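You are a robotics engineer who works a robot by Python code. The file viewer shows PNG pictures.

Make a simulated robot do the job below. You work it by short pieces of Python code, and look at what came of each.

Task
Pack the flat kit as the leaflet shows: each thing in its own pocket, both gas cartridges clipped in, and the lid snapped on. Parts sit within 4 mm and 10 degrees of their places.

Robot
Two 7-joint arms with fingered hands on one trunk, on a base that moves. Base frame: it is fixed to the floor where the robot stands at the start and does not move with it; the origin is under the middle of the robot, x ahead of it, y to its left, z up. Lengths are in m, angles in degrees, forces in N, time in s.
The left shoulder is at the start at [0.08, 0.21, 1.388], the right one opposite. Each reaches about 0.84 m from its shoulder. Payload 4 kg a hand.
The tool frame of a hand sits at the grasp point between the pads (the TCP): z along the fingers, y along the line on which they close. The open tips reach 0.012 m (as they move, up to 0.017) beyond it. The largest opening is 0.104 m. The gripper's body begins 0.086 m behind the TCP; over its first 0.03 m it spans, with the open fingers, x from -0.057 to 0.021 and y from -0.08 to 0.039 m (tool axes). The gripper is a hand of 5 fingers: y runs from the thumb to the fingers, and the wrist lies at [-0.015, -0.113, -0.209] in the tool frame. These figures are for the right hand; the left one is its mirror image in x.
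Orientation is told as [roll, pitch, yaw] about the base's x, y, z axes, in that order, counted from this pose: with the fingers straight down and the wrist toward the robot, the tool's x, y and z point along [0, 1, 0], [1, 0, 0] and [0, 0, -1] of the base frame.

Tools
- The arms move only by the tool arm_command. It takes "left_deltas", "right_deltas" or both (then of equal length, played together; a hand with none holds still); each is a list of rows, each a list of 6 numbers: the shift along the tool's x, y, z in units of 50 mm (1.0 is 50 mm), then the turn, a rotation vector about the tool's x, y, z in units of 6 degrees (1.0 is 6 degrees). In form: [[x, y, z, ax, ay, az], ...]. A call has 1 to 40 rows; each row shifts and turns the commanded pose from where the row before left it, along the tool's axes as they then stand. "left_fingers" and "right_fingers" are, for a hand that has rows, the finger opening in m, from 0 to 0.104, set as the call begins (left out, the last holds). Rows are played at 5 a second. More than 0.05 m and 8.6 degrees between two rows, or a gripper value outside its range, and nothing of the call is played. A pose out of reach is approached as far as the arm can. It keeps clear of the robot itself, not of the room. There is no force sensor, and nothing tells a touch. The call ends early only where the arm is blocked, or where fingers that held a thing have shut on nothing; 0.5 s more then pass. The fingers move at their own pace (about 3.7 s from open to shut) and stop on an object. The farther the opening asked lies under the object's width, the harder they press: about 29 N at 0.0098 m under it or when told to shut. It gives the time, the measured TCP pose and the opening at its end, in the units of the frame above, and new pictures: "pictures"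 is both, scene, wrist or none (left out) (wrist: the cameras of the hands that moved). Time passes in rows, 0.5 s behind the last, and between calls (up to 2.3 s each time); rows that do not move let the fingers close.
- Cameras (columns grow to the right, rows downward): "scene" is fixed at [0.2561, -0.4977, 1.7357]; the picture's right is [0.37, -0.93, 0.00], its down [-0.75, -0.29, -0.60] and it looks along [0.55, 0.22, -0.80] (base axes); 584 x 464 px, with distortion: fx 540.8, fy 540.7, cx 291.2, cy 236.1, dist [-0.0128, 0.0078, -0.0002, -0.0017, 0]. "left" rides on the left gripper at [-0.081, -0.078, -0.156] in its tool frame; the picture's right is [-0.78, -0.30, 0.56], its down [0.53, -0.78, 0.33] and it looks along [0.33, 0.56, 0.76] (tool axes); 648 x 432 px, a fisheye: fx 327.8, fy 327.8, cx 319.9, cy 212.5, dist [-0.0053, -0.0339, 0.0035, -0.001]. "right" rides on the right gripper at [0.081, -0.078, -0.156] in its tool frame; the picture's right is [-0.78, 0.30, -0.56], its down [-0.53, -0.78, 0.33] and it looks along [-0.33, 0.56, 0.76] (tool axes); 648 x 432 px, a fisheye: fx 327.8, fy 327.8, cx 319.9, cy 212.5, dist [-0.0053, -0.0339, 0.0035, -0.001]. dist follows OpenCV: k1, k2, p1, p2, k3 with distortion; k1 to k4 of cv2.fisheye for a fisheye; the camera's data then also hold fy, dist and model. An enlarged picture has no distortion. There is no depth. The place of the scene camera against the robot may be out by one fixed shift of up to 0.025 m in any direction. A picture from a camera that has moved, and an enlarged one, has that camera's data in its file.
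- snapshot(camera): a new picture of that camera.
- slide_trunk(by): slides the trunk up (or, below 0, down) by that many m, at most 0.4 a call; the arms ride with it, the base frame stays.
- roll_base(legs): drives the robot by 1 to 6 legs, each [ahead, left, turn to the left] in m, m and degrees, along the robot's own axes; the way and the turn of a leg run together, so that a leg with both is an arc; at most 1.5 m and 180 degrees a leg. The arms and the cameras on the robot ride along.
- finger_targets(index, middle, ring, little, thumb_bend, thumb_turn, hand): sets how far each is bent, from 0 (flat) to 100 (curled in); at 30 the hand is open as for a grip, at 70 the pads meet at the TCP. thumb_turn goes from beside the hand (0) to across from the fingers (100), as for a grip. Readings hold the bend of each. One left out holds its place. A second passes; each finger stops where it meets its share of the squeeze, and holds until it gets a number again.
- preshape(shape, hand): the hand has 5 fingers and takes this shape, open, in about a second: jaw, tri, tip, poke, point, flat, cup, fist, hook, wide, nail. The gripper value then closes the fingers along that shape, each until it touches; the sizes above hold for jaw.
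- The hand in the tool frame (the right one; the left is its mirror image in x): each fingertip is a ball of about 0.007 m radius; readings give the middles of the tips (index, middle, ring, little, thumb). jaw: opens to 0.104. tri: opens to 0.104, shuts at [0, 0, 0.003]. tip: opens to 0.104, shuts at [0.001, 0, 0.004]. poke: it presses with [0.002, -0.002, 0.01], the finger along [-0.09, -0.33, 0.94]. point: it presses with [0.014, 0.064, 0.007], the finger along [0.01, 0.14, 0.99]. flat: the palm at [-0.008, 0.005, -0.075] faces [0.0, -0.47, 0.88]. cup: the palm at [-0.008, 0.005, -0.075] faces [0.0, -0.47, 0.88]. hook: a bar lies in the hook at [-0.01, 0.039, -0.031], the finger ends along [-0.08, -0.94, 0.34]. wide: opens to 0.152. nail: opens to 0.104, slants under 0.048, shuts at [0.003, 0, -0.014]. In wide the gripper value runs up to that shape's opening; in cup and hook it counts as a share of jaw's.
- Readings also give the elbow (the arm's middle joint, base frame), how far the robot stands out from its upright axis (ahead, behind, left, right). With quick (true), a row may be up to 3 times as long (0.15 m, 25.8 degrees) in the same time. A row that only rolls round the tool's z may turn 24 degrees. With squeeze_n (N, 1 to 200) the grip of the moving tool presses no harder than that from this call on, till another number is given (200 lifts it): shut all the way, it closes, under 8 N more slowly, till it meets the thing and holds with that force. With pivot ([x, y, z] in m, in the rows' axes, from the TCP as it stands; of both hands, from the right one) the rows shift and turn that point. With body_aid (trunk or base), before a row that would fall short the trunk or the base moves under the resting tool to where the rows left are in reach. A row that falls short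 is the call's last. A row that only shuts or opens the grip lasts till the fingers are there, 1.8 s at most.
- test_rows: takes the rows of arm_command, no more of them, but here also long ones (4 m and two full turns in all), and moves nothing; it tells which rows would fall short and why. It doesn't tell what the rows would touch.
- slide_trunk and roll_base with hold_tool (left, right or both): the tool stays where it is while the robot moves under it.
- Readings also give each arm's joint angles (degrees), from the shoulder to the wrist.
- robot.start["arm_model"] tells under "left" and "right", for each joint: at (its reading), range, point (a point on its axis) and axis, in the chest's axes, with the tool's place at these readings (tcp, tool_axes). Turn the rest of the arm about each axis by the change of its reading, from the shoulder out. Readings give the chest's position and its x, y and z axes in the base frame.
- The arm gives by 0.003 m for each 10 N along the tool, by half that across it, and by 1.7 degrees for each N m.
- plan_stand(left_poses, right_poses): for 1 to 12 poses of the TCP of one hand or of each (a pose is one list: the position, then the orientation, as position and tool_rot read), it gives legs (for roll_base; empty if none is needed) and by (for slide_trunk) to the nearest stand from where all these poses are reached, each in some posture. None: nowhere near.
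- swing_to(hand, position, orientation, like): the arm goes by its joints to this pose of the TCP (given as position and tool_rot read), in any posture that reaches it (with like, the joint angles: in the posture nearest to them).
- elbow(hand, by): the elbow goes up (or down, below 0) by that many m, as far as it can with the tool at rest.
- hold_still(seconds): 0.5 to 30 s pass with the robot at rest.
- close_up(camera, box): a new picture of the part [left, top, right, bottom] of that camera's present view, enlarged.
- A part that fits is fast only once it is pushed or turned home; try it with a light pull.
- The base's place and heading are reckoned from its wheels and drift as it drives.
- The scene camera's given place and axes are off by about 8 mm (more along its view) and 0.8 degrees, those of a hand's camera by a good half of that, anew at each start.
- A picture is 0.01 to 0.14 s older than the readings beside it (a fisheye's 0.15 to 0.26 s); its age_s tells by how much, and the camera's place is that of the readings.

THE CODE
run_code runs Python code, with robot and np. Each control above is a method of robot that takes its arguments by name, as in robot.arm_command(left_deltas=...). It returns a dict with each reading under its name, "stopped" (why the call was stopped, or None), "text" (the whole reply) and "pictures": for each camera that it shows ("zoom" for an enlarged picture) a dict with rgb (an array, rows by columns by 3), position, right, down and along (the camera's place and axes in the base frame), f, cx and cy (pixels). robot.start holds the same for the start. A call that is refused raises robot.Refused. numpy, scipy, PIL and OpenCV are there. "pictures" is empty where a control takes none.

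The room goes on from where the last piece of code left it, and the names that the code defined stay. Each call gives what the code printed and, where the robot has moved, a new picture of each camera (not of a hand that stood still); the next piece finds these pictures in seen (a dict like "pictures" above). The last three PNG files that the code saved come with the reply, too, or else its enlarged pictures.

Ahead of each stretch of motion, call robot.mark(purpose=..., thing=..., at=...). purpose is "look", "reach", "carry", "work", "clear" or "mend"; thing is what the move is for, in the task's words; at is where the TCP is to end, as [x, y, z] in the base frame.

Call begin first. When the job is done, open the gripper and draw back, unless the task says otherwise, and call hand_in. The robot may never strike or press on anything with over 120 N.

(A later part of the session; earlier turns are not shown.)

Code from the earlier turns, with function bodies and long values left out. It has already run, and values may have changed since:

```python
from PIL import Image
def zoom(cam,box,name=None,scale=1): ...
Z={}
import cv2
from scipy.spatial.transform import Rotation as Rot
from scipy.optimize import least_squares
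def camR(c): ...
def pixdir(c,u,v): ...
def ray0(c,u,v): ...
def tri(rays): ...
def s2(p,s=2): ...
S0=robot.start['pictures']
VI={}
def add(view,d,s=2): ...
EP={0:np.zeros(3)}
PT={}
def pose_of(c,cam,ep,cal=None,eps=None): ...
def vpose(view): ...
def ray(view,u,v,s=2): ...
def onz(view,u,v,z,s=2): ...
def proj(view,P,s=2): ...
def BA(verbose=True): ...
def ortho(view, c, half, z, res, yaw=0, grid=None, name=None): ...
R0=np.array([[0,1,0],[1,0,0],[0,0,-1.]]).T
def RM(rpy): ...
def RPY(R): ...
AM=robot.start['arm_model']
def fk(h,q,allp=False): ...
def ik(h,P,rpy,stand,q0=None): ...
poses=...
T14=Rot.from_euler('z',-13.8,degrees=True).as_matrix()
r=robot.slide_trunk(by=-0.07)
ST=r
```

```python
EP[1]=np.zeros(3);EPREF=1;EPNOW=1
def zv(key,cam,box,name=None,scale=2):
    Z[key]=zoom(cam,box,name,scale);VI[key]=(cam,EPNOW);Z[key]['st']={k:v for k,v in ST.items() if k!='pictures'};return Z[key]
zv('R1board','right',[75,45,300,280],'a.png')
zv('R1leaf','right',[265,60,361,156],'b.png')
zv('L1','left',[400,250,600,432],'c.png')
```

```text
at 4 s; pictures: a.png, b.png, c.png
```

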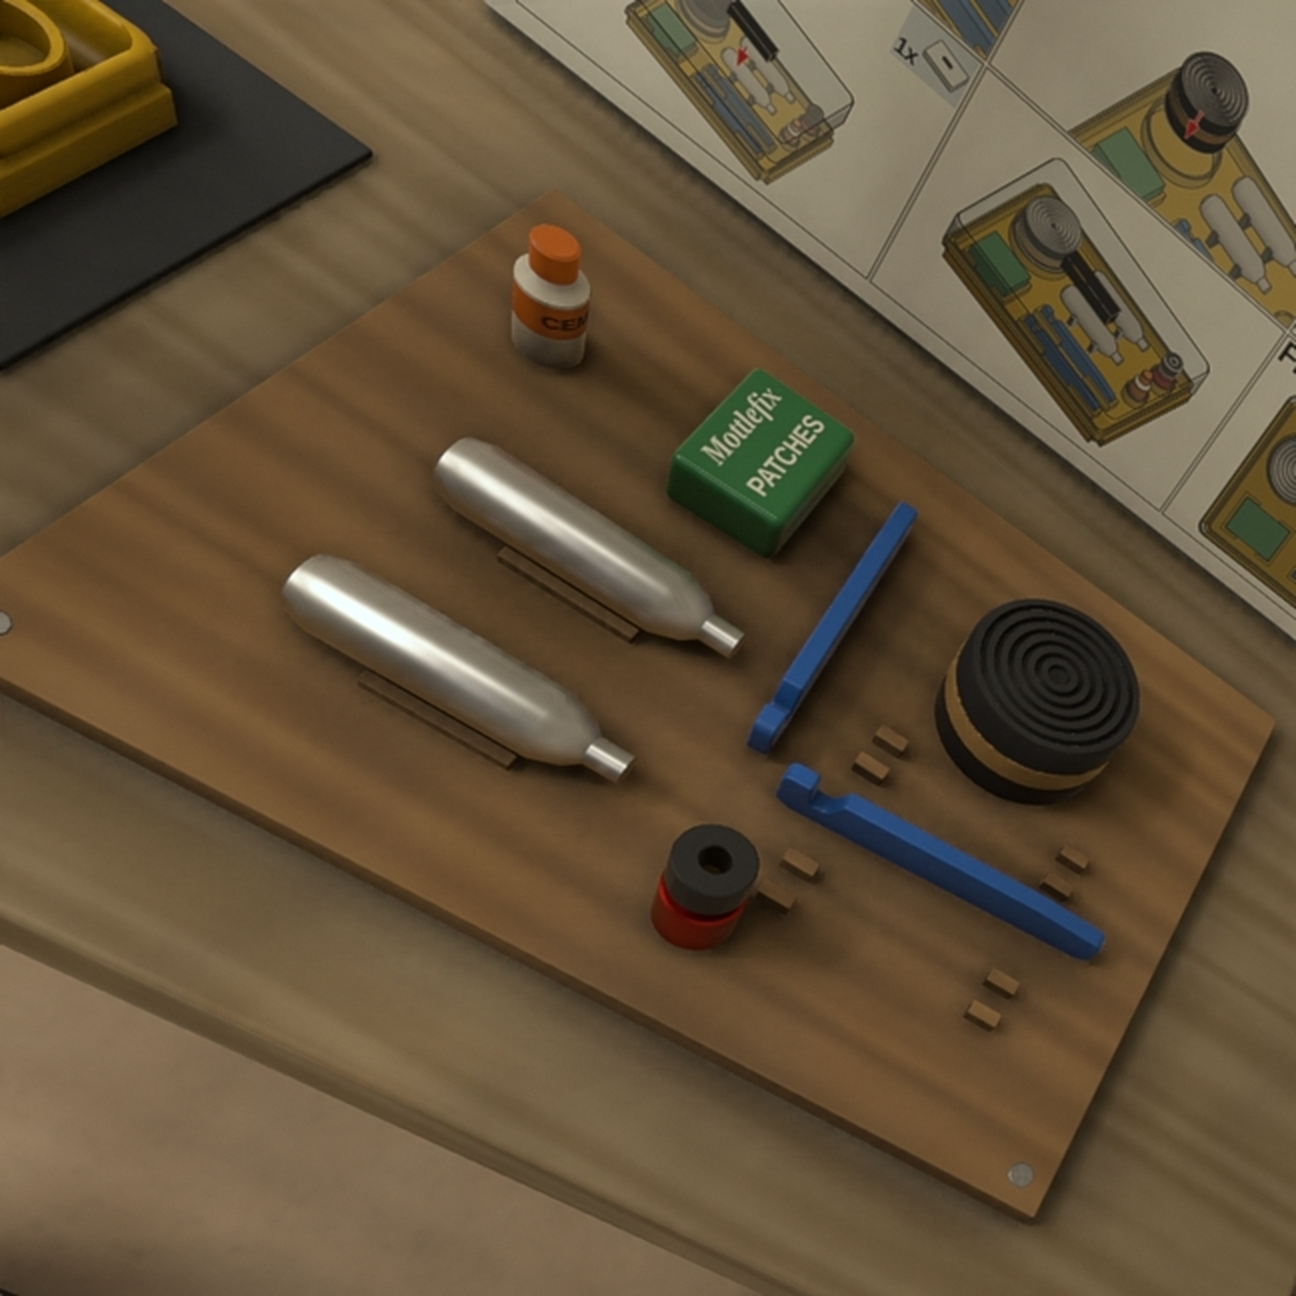

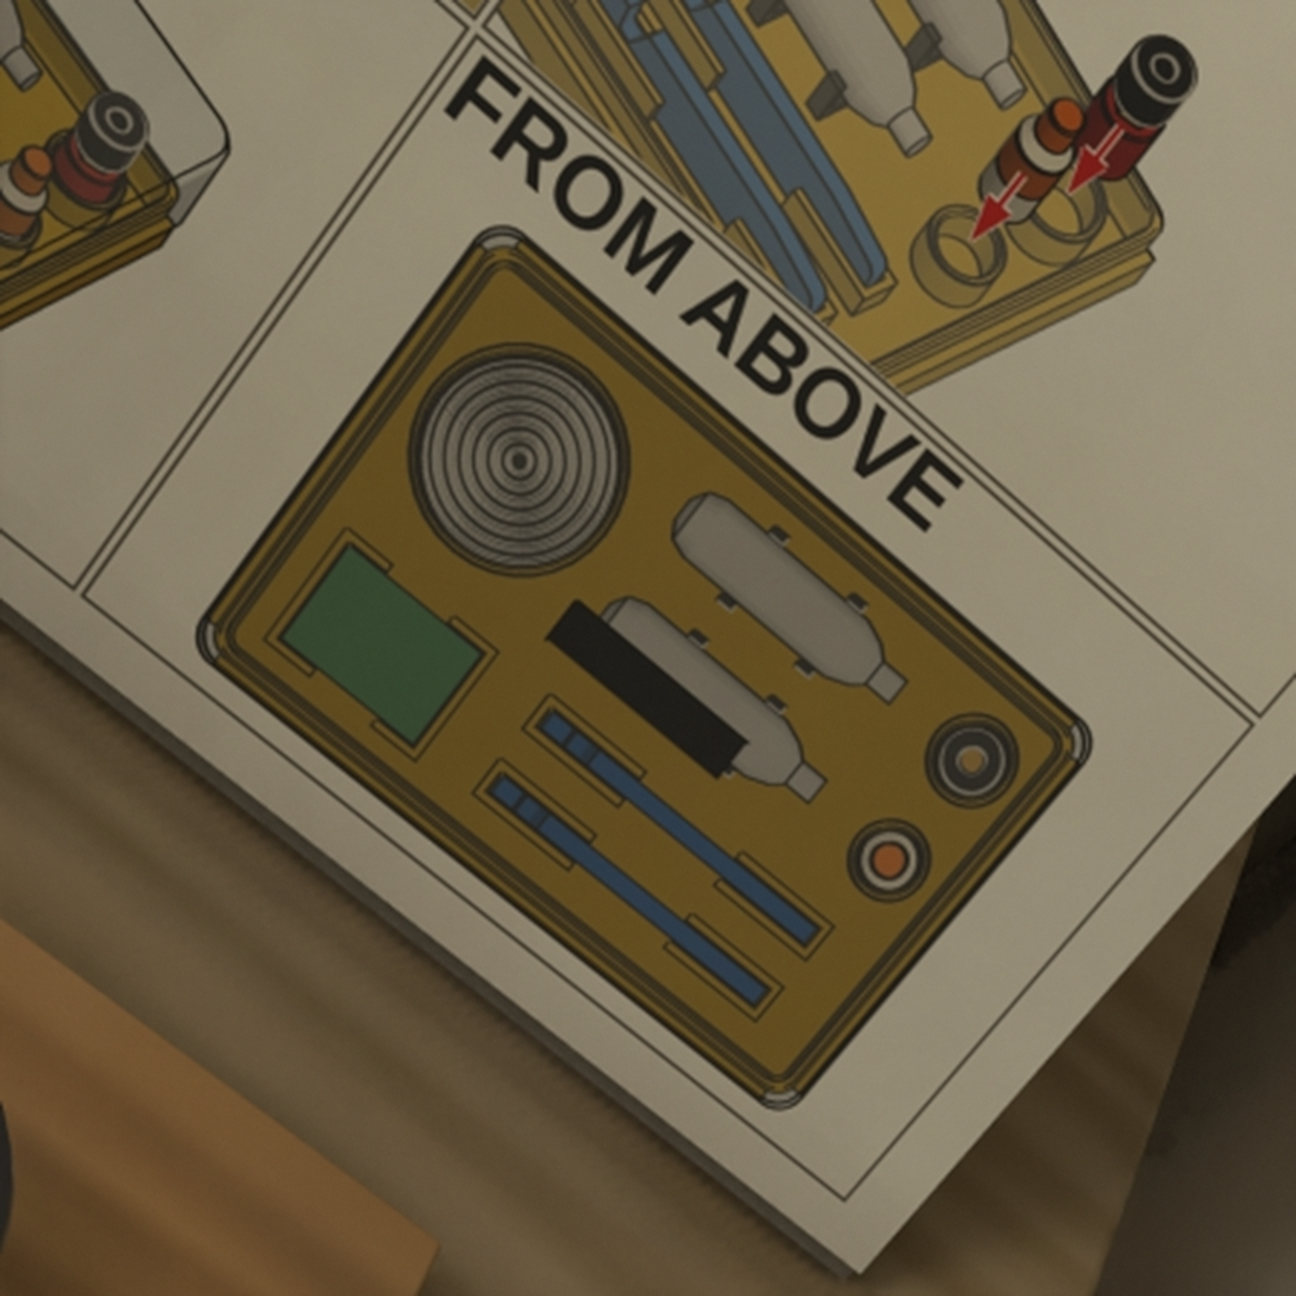

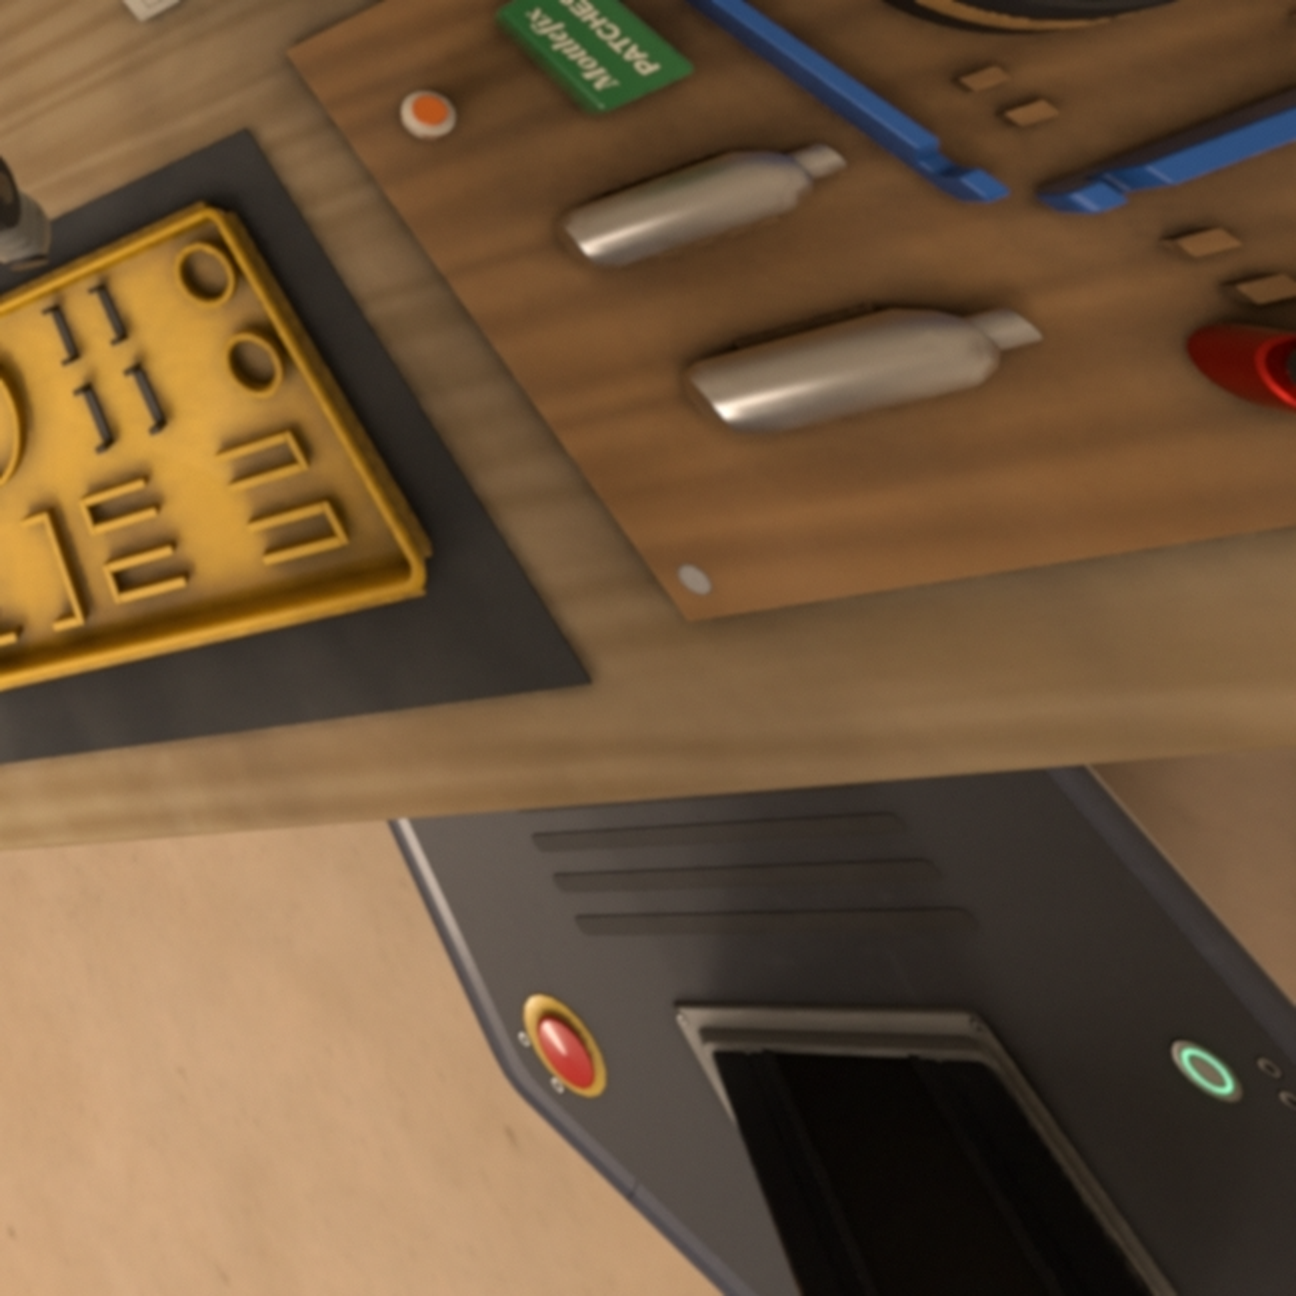

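```python
add('R1board',{'mFR':(372,152),'bFL':(553,190),'bFR':(1276,717),'bNR':(1034,1215),'screwR':(1020,1175),'cap':(554,242),'tubeTop':(1057,675),'infTop':(714,859),'lfA':(869,279),'lfB':(987,66),'lfC':(1163,510)})
add('L1',{'mFR':(247,128),'mNR':(592,682),'bFL':(287,50),'bNL':(689,620),'screwL':(694,579),'cap':(430,109),'rI':(206,273),'rC':(255,364),'l2FR':(291,430),'l1FR':(328,500),'l2FL':(80,499),'l1FL':(101,566),'pFR':(48,511)})
BA()
for n in PT: print(n,PT[n])
src=np.array([(347,528),(498,651),(415,760),(267,638),(551,695),(834,927),(807,959),(500,759),(783,988),(757,1020),(474,792)],float)
dst=np.array([(163,584),(462,584),(462,803),(163,803),(567,583),(1161,582),(1161,653),(567,715),(1161,713),(1161,784),(567,786)],float)
H,_=cv2.findHomography(src,dst)
src2=np.vstack([src,[(519,460),(972,760),(889,860)]])
loc=lambda P:((.135-(Rot.from_euler('z',12.8,degrees=True).apply(P-[.772,-.15,0]))[1])/.0002,(.095-(Rot.from_euler('z',12.8,degrees=True).apply(P-[.772,-.15,0]))[0])/.0002)
dst2=np.vstack([dst,[loc(np.array(p)) for p in ([0.8145,-0.0858,0],[0.7975,-0.2554,0],[0.7568,-0.2467,0])]])
H,_=cv2.findHomography(src2,dst2)
print(cv2.perspectiveTransform(src2[None],H)[0]-dst2)
im=np.array(Image.fromarray(Z['R1leaf']['rgb']).resize((1296,1296),Image.LANCZOS))
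Image.fromarray(np.clip(cv2.warpPerspective(im,H,(1350,950))*1.6,0,255).astype('uint8')).save('a.png')
zv('R1tray','right',[0,5,110,115],'b.png')
zv('Sclips','scene',[195,220,293,298],'c.png')
```

```text
cost 40.84036030727175 rms mm 0.5264216464262027
scene [11.934  -1.9679 16.9052] [-0.3925  0.0721 -0.6629] sd [3.5875 3.7334 6.2382] [0.2074 0.1891 0.223 ]
left [-0.4045  2.5345  2.56  ] [-0.2108 -0.0765  0.7755] sd [2.5926 2.6098 3.1629] [0.1762 0.181  0.2074]
right [ 2.8881  0.0233 -1.3421] [ 0.0366  0.3871 -0.0181] sd [2.613  2.6576 2.8284] [0.1807 0.1355 0.2122]
{0: array([-0.0046, -0.0006,  0.0014]), 1: array([0., 0., 0.])} pt sd [3.2004 3.0965 4.6115]
('Lboard', 'bFL') 1.88
('L1', 'l1FL') 1.54
('Rtray', 'rT') 1.25
('Ltray', 'rT') 1.16
('L1', 'rI') 1.11
('Lboard', 'tubeTop') 1.1
bFL [ 0.8447 -0.3683  0.8281]
bFR [ 0.7743 -0.6592  0.8284]
bNL [ 0.6221 -0.3136  0.8282]
bNR [ 0.5508 -0.6049  0.8282]
cap [ 0.7821 -0.3883  0.8715]
infTop [ 0.6123 -0.4856  0.8705]
l1FL [ 0.7222 -0.1181  0.8317]
l1FR [ 0.6963 -0.2332  0.8315]
l2FL [ 0.7477 -0.124   0.8316]
l2FR [ 0.7218 -0.2387  0.8316]
lfA [ 0.8837 -0.462   0.8281]
lfB [ 0.9231 -0.4729  0.9046]
lfBL [ 0.9155 -0.3223  0.822 ]
lfC [ 0.8496 -0.5931  0.8286]
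lfD [ 0.9323 -0.6139  0.9806]
lfTL [ 1.0599 -0.3604  1.0823]
mFL [ 0.9064 -0.0119  0.8189]
mFR [ 0.8306 -0.3225  0.8189]
mNL [0.6939 0.0404 0.8189]
mNR [ 0.6177 -0.2699  0.8188]
pFL [ 0.765  -0.0457  0.8331]
pFR [ 0.752  -0.1035  0.833 ]
rC [ 0.7487 -0.2455  0.8359]
rI [ 0.7893 -0.2542  0.8361]
rT [ 0.8059 -0.0852  0.8352]
screwL [ 0.6293 -0.3248  0.8284]
screwR [ 0.5623 -0.5979  0.8282]
tubeTop [ 0.7167 -0.5598  0.8695]
[[ 1.4231  2.3241]
 [-0.0273  0.263 ]
 [-1.4798  1.3556]
 [ 0.1448 -1.8283]
 [ 2.4573  1.5404]
 [ 0.7557  0.3493]
 [ 0.1353 -1.588 ]
 [-0.2879  1.0253]
 [ 0.1758  1.0574]
 [ 0.8496 -0.7165]
 [-1.3469 -1.558 ]
 [-1.1642 -2.6182]
 [ 0.5995  1.0198]
 [-2.2351 -0.6259]]
at 4 s; pictures: a.png, b.png, c.png
```

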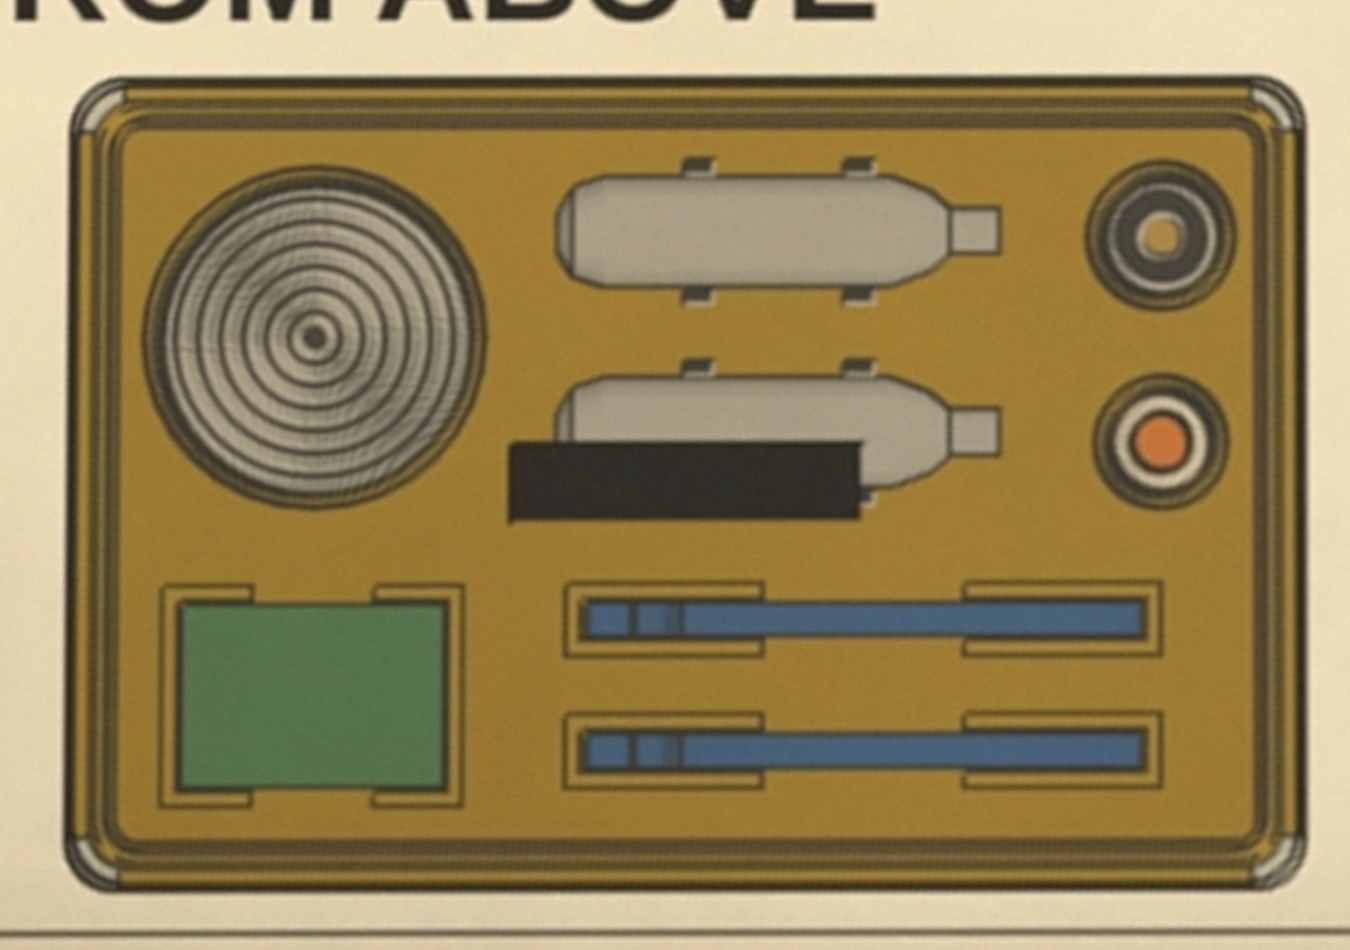

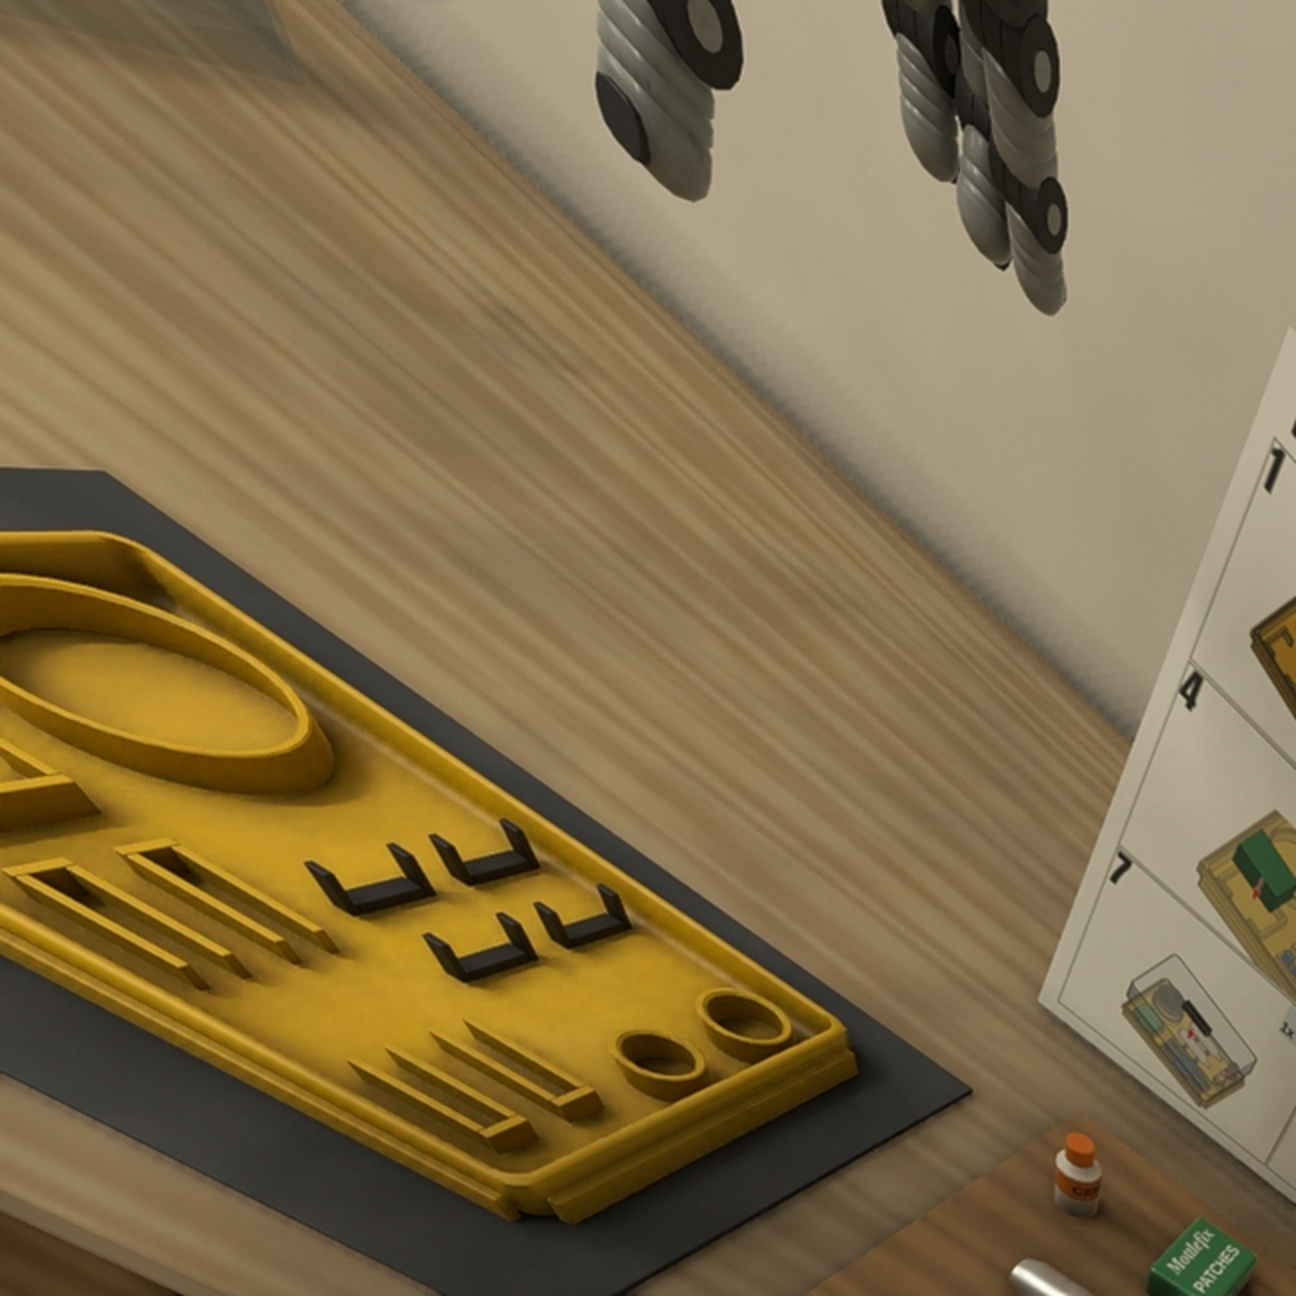

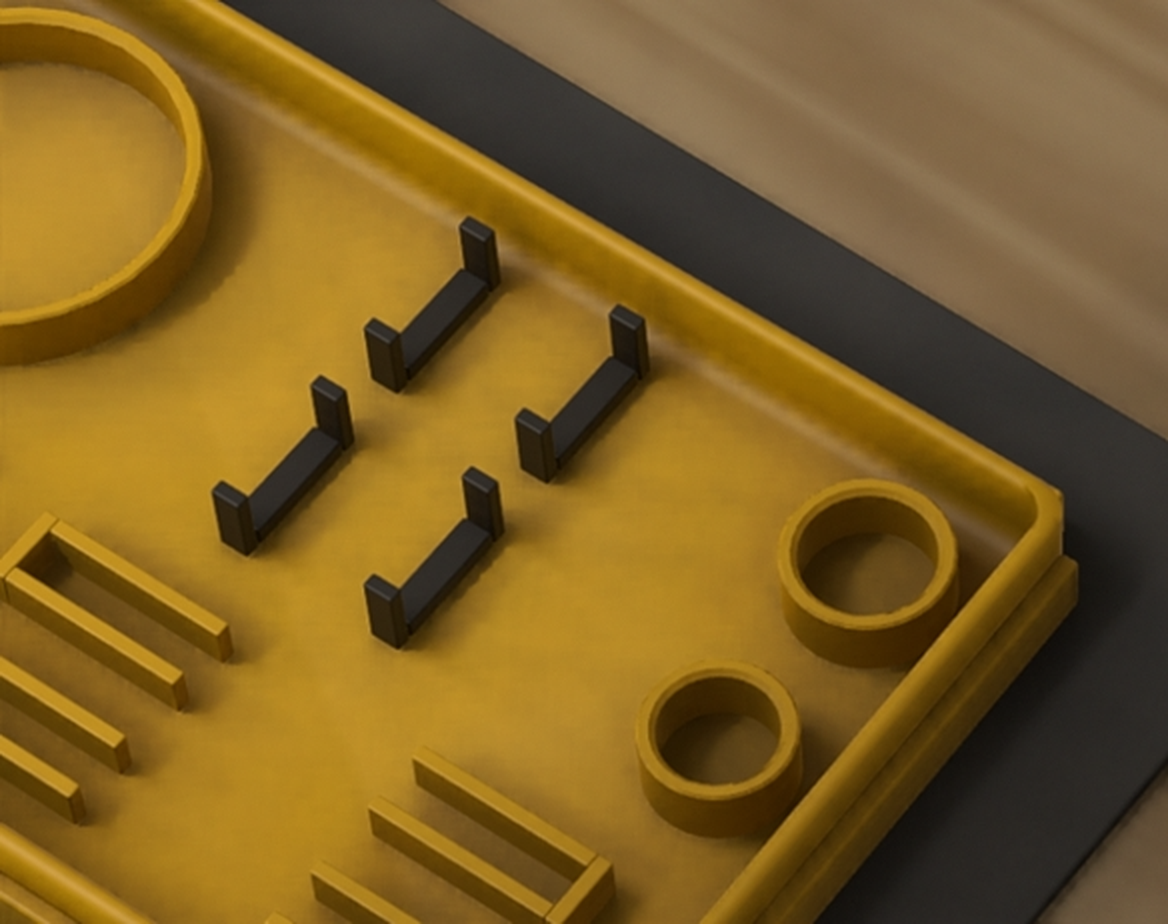

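```python
add('Sclips',{'k1':(477,227),'k2':(382,330),'k3':(328,387),'k4':(229,493),'k5':(627,316),'k6':(533,421),'k7':(480,478),'k8':(382,587),'rI':(868,554),'rC':(719,729),'l2FL':(48,513),'l2FR':(613,863),'k8f':(399,648),'k4f':(247,555)})
add('R1tray',{'k1':(510,823),'k2':(438,838),'k3':(397,848),'k4':(316,865),'k5':(607,888),'k6':(544,906),'k7':(507,917),'k8':(433,938),'rI':(744,1018),'rC':(660,1055),'mFR':(972,1091),'mFL':(105,470),'lfBL':(1038,999),'cap':(1079,1143),'k8f':(464,982),'k4f':(353,916)})
BA()
for n in PT:
    if n[0] in 'kr': print(n,PT[n])
def T(*a): 
    p,e=tri([ray(v,*uv) for v,uv in a]);return p,np.round(np.array(e)*1000,1)
print('wallcorner',*T(('Sclips',(1045,500)),('R1tray',(838,1026)),('Rtray',(1166,920)),('Ltray',(768,386))))
print('wallcorner',*T(('tray',(742,832)),('R1tray',(515,1180)),('Rtray',(885,1098)),('Ltray',(1020,762))))
print('wallcorner',*T(('tray',(436,76)),('Rtray',(610,317)),('Ltray',(82,716))))
print('neckA',*T(('board',(519,400)),('R1board',(736,646)),('Rboard',(798,834))))
print('neckB',*T(('board',(423,538)),('R1board',(627,770)),('Rboard',(685,964))))
print('box',*T(('board',(541,103)),('R1board',(757,369)),('Rboard',(848,484))))
print('levB',*T(('board',(624,556)),('R1board',(849,793))))
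print('levA',*T(('board',(569,439)),('R1board',(790,685)),('Rboard',(852,892)),('L1',(930,148))))
```

```text
cost 46.2061941375394 rms mm 0.4831194282820796
scene [12.0666 -0.9488 16.784 ] [-0.3296  0.0715 -0.6487] sd [3.5491 3.6236 6.1688] [0.1968 0.1869 0.217 ]
left [-0.484   2.5252  2.6688] [-0.1968 -0.0761  0.774 ] sd [2.5907 2.6058 3.1622] [0.1749 0.1785 0.2053]
right [ 2.9469  0.0615 -1.373 ] [ 0.0441  0.3912 -0.0239] sd [2.6153 2.6504 2.8274] [0.1751 0.126  0.2087]
{0: array([-0.0045, -0.0002,  0.001 ]), 1: array([0., 0., 0.])} pt sd [3.2001 3.0677 4.5805]
('Lboard', 'bFL') 1.88
('L1', 'l1FL') 1.5
('Rtray', 'rT') 1.28
('Ltray', 'rT') 1.2
('Lboard', 'lfC') 1.13
('Lboard', 'bFR') 1.11
rC [ 0.749  -0.2455  0.8359]
rI [ 0.7894 -0.2541  0.8358]
rT [ 0.8062 -0.0851  0.8351]
k1 [ 0.8224 -0.1678  0.8403]
k2 [ 0.7965 -0.1625  0.841 ]
k3 [ 0.7831 -0.1589  0.8402]
k4 [ 0.7578 -0.1535  0.8407]
k4f [ 0.7569 -0.1552  0.8241]
k5 [ 0.8152 -0.1993  0.8406]
k6 [ 0.7897 -0.1938  0.8408]
k7 [ 0.7764 -0.1902  0.8401]
k8 [ 0.7508 -0.1847  0.8404]
k8f [ 0.7496 -0.187   0.8249]
wallcorner [ 0.8082 -0.2788  0.8382] [1.  0.3 0.7 0.4]
wallcorner [ 0.6661 -0.2474  0.8392] [0.7 0.4 0.5 0.7]
wallcorner [ 0.8593 -0.054   0.8362] [1.1 2.  1.1]
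neckA [ 0.6964 -0.4698  0.8416] [0.7 0.2 0.6]
neckB [ 0.6435 -0.4569  0.841 ] [0.7 0.1 0.6]
box [ 0.7951 -0.4445  0.8496] [0.1 0.2 0.2]
levB [ 0.6585 -0.5134  0.8473] [0.2 0.2]
levA [ 0.6877 -0.4869  0.8459] [0.9 0.6 0.5 1. ]
at 4 s; pictures: none, as the robot has not moved
```

```python
from scipy.spatial.transform import Slerp
CMD={h:(np.array(ST[h+'_position']),RM(ST[h+'_tool_rot'])) for h in('left','right')}
def plan(h,wps,vmax=.04,vend=.008,v0=.008,acc=.012,blend=.03,n=None,wmax=7.5,start=None):
    p0,Ra=start or CMD[h]
    P=[p0]+[np.array(w[0],float) for w in wps];Rs=[Ra]
    for w in wps: Rs.append(Rs[-1] if len(w)<2 or w[1] is None else (w[1] if np.ndim(w[1])==2 else RM(w[1] if np.ndim(w[1]) else [0,0,w[1]])))
    RR=Rot.from_matrix(Rs)
    L=np.array([max(np.linalg.norm(P[i+1]-P[i]),np.degrees((RR[i].inv()*RR[i+1]).magnitude())/wmax*vmax,1e-6) for i in range(len(wps))])
    S=np.r_[0,np.cumsum(L)];sl=Slerp(S,RR);P=np.array(P)
    lin=lambda s:np.array([np.interp(s,S,P[:,k]) for k in range(3)])
    def pos(s):
        for i in range(1,len(P)-1):
            b=min(blend,L[i-1]/2,L[i]/2)
            if abs(s-S[i])<b:
                t=(s-S[i]+b)/(2*b);return (1-t)**2*lin(S[i]-b)+2*t*(1-t)*P[i]+t*t*lin(S[i]+b)
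        return lin(s)
    g=np.linspace(0,S[-1],400)
    v=np.minimum(vmax,np.minimum(np.sqrt(v0**2+2*acc*g),np.sqrt(vend**2+2*acc*(S[-1]-g))))
    t=np.r_[0,np.cumsum(np.diff(g)/(v[1:]+v[:-1])*2)]
    n=n or max(1,int(np.ceil(t[-1])))
    ss=np.clip(np.interp(np.arange(1,n+1)/n*t[-1],t,g),0,S[-1])
    return [(pos(s),sl(s).as_matrix()) for s in ss]
def torows(h,ps):
    p,R=CMD[h];rows=[]
    for q,Q in ps:
        rows.append([float(a) for a in np.r_[R.T@(q-p)/.05,Rot.from_matrix(R.T@Q).as_rotvec(degrees=True)/6]]);p,R=q,Q
    return rows
def rep(h):
    print(h,'t',ST['time_s'],'stop',ST['stopped'],'pos',ST[h+'_position'],'rot',ST[h+'_tool_rot'],'err mm',np.round((np.array(ST[h+'_position'])-CMD[h][0])*1000,1),'cmdrot',RPY(CMD[h][1]).round(1),'w',ST[h+'_width'])
    print('  tips',ST[h+'_fingertips'],'bend',ST[h+'_bend'],'q',ST[h+'_joint angles'],'chest',ST['chest position'])
def play(right=None,left=None,rf=None,lf=None,**kw):
    global ST
    a=dict(kw)
    if right is not None: a['right_deltas']=torows('right',right)
    if left is not None: a['left_deltas']=torows('left',left)
    if rf is not None: a['right_fingers']=rf
    if lf is not None: a['left_fingers']=lf
    ST=robot.arm_command(**a)
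    for h,ps in(('right',right),('left',left)):
        if ps is not None: CMD[h]=ps[-1];rep(h)
    extra=[l for l in ST['text'].split('\n') if not l.startswith(('time_s','left_','right_','trunk travel','robot x','stands out','chest'))]
    if extra: print(extra)
    return ST
tb=lambda x,y,z:T14@np.array([x,y,z])
stand=(0.2968,-0.1396,-14.2,1.318)
for P,y in [((.83,.34,.96),-100),((.83,.34,.96),-80),((.80,.34,.96),-70)]:
    print(ik('left',tb(*P),[0,0,y],stand))
pl=plan('left',[(tb(.83,.25,1.03),-62),(tb(.82,.35,.96),-80)])
pr=plan('right',[((.655,-.411,.93),-13.8)],n=len(pl))
print(len(pl));print(robot.test_rows(left_deltas=torows('left',pl),right_deltas=torows('right',pr))['text'])
```

```text
(array([  47.,   59.,  -38.,   37.,   67., -103., -107.]), np.float64(0.0), array([0.63, 0.19, 1.15]))
(array([  41.,   48.,   -6.,   52.,   42., -104.,  -94.]), np.float64(0.0), array([0.61, 0.14, 1.1 ]))
(array([  42.,   39.,   -2.,   66.,   40., -105.,  -85.]), np.float64(0.0), array([0.58, 0.13, 1.07]))
14
every row is in reach
left fingertips at the last pose, as now bent (base frame): [[0.883, 0.088, 0.958], [0.9, 0.09, 0.957], [0.917, 0.092, 0.961], [0.931, 0.098, 0.98], [0.868, 0.205, 0.959]]
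right fingertips at the last pose, as now bent (base frame): [[0.712, -0.416, 0.928], [0.709, -0.433, 0.927], [0.705, -0.45, 0.931], [0.7, -0.464, 0.95], [0.597, -0.394, 0.929]]
at 4 s; pictures: scene
```

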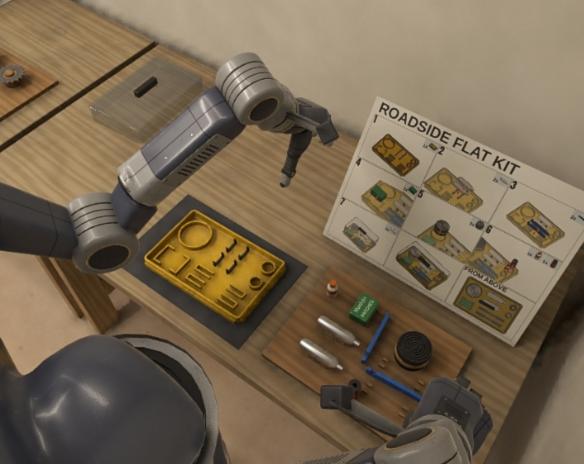

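```python
robot.mark(purpose='reach',thing='gas cartridge',at=[0.654,-0.412,0.845])
ST=robot.preshape(shape='tri',hand='right');print(ST['right_fingertips'],ST['right_bend'])
pr=plan('right',[((.64,-.43,.95),-13.8),((.654,-.411,.89),-13.8)],n=len(pl))
play(right=pr,left=pl,rf=.042)
```

```text
[[0.009, 0.0576, 0.0032], [-0.0084, 0.059, 0.0044], [-0.0249, -0.0069, -0.0502], [-0.0368, -0.0089, -0.0565], [-0.001, -0.0581, 0.002]] [31.0, 30.0, 92.0, 92.0, 30.0, 97.0]
right t 8.8 stop None pos [0.6532, -0.4072, 0.8912] rot [0.1, 0.4, -13.7] err mm [-0.8  3.8  1.2] cmdrot [  0.    0.  -13.8] w 0.0419
  tips [[0.0088, 0.0282, 0.0039], [-0.0082, 0.028, 0.0041], [-0.0248, -0.0068, -0.0544], [-0.0371, -0.008, -0.0621], [-0.0004, -0.0298, 0.003]] bend [54.0, 54.0, 95.0, 96.0, 54.0, 100.0] q [12.1, -9.9, -15.0, 110.4, -3.7, -63.9, 1.8] chest [0.2963, -0.1373, 1.3182]
left t 8.8 stop None pos [0.8793, 0.1454, 0.9605] rot [-0.1, 0.0, -80.1] err mm [-0.5  1.1  0.5] cmdrot [  0.   0. -80.] w 0.1036
  tips [[-0.0055, 0.0583, 0.0032], [0.0108, 0.0592, 0.0042], [0.028, 0.0598, 0.0], [0.0433, 0.0568, -0.0184], [0.0007, -0.0593, 0.0021]] bend [30.0, 30.0, 30.0, 30.0, 30.0, 97.0] q [38.0, 47.1, 3.7, 53.2, 34.6, -108.3, -97.5] chest [0.2963, -0.1373, 1.3182]
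["left joints allow a turn about the tool's z of: [80.0, -260.0]", "right joints allow a turn about the tool's z of: [90.0, -220.0]"]
at 9 s; pictures: scene, right, left
```

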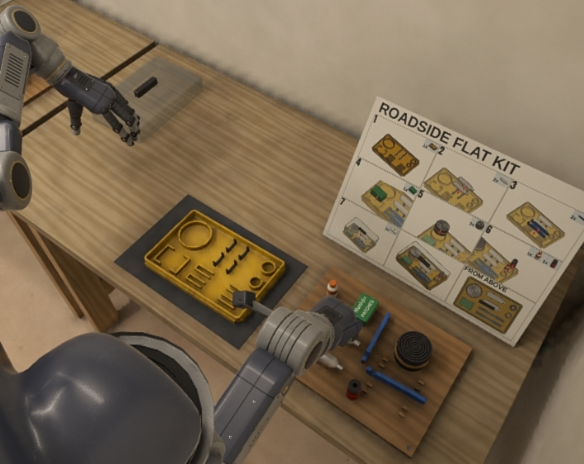

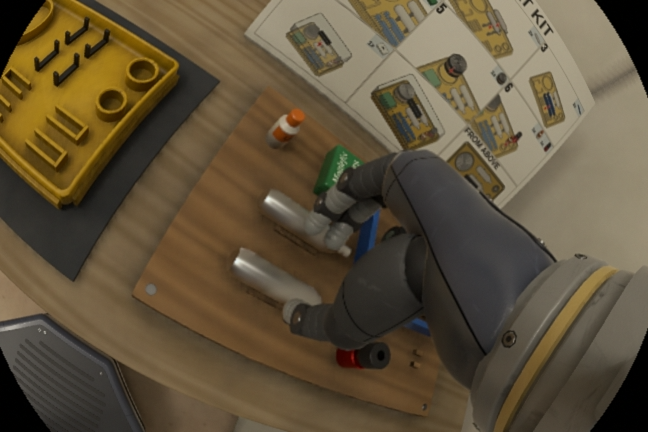

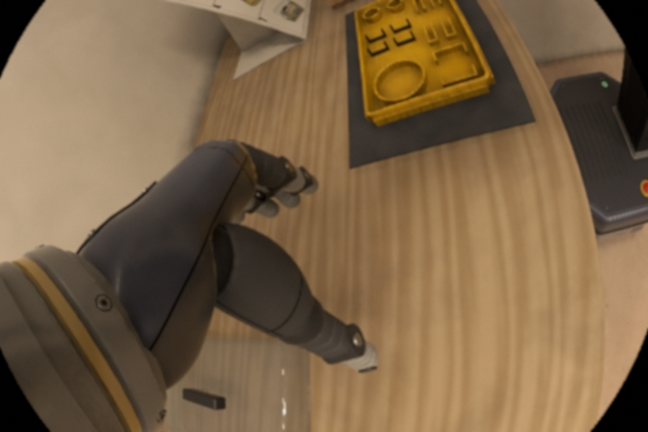

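```python
r=robot.snapshot(camera='right');print(r.keys(),r['text']);print(r['pictures']['right']['position'],seen['right']['position'])
def tool_from_cam(c,h='right'):
    c0=S0[h];Rt=RM(robot.start[h+'_tool_rot']);pt=np.array(robot.start[h+'_position'])
    Rc=Rt.T@camR(c0);pc=Rt.T@(c0['position']-pt)
    R=camR(c)@Rc.T;return c['position']-R@pc,R
a,b=tool_from_cam(r['pictures']['right']);print(a,RPY(b))
a,b=tool_from_cam(Z['R1board']);print(a,RPY(b))
zv('R2a','right',[20,20,240,230],'a.png')
zv('R2b','right',[120,90,420,390],'b.png')
zv('L2a','left',[335,0,545,180],'c.png')
```

```text
dict_keys(['stopped', 'text', 'taken', 'pictures']) taken
[ 0.5971 -0.3109  1.046 ] [ 0.5971 -0.3109  1.046 ]
[ 0.6546 -0.4073  0.8895] [ -0.0211   0.0707 -13.6693]
[ 0.5138 -0.5804  1.05  ] [  0.2027  -0.1001 -14.2708]
at 9 s; pictures: a.png, b.png, c.png
```

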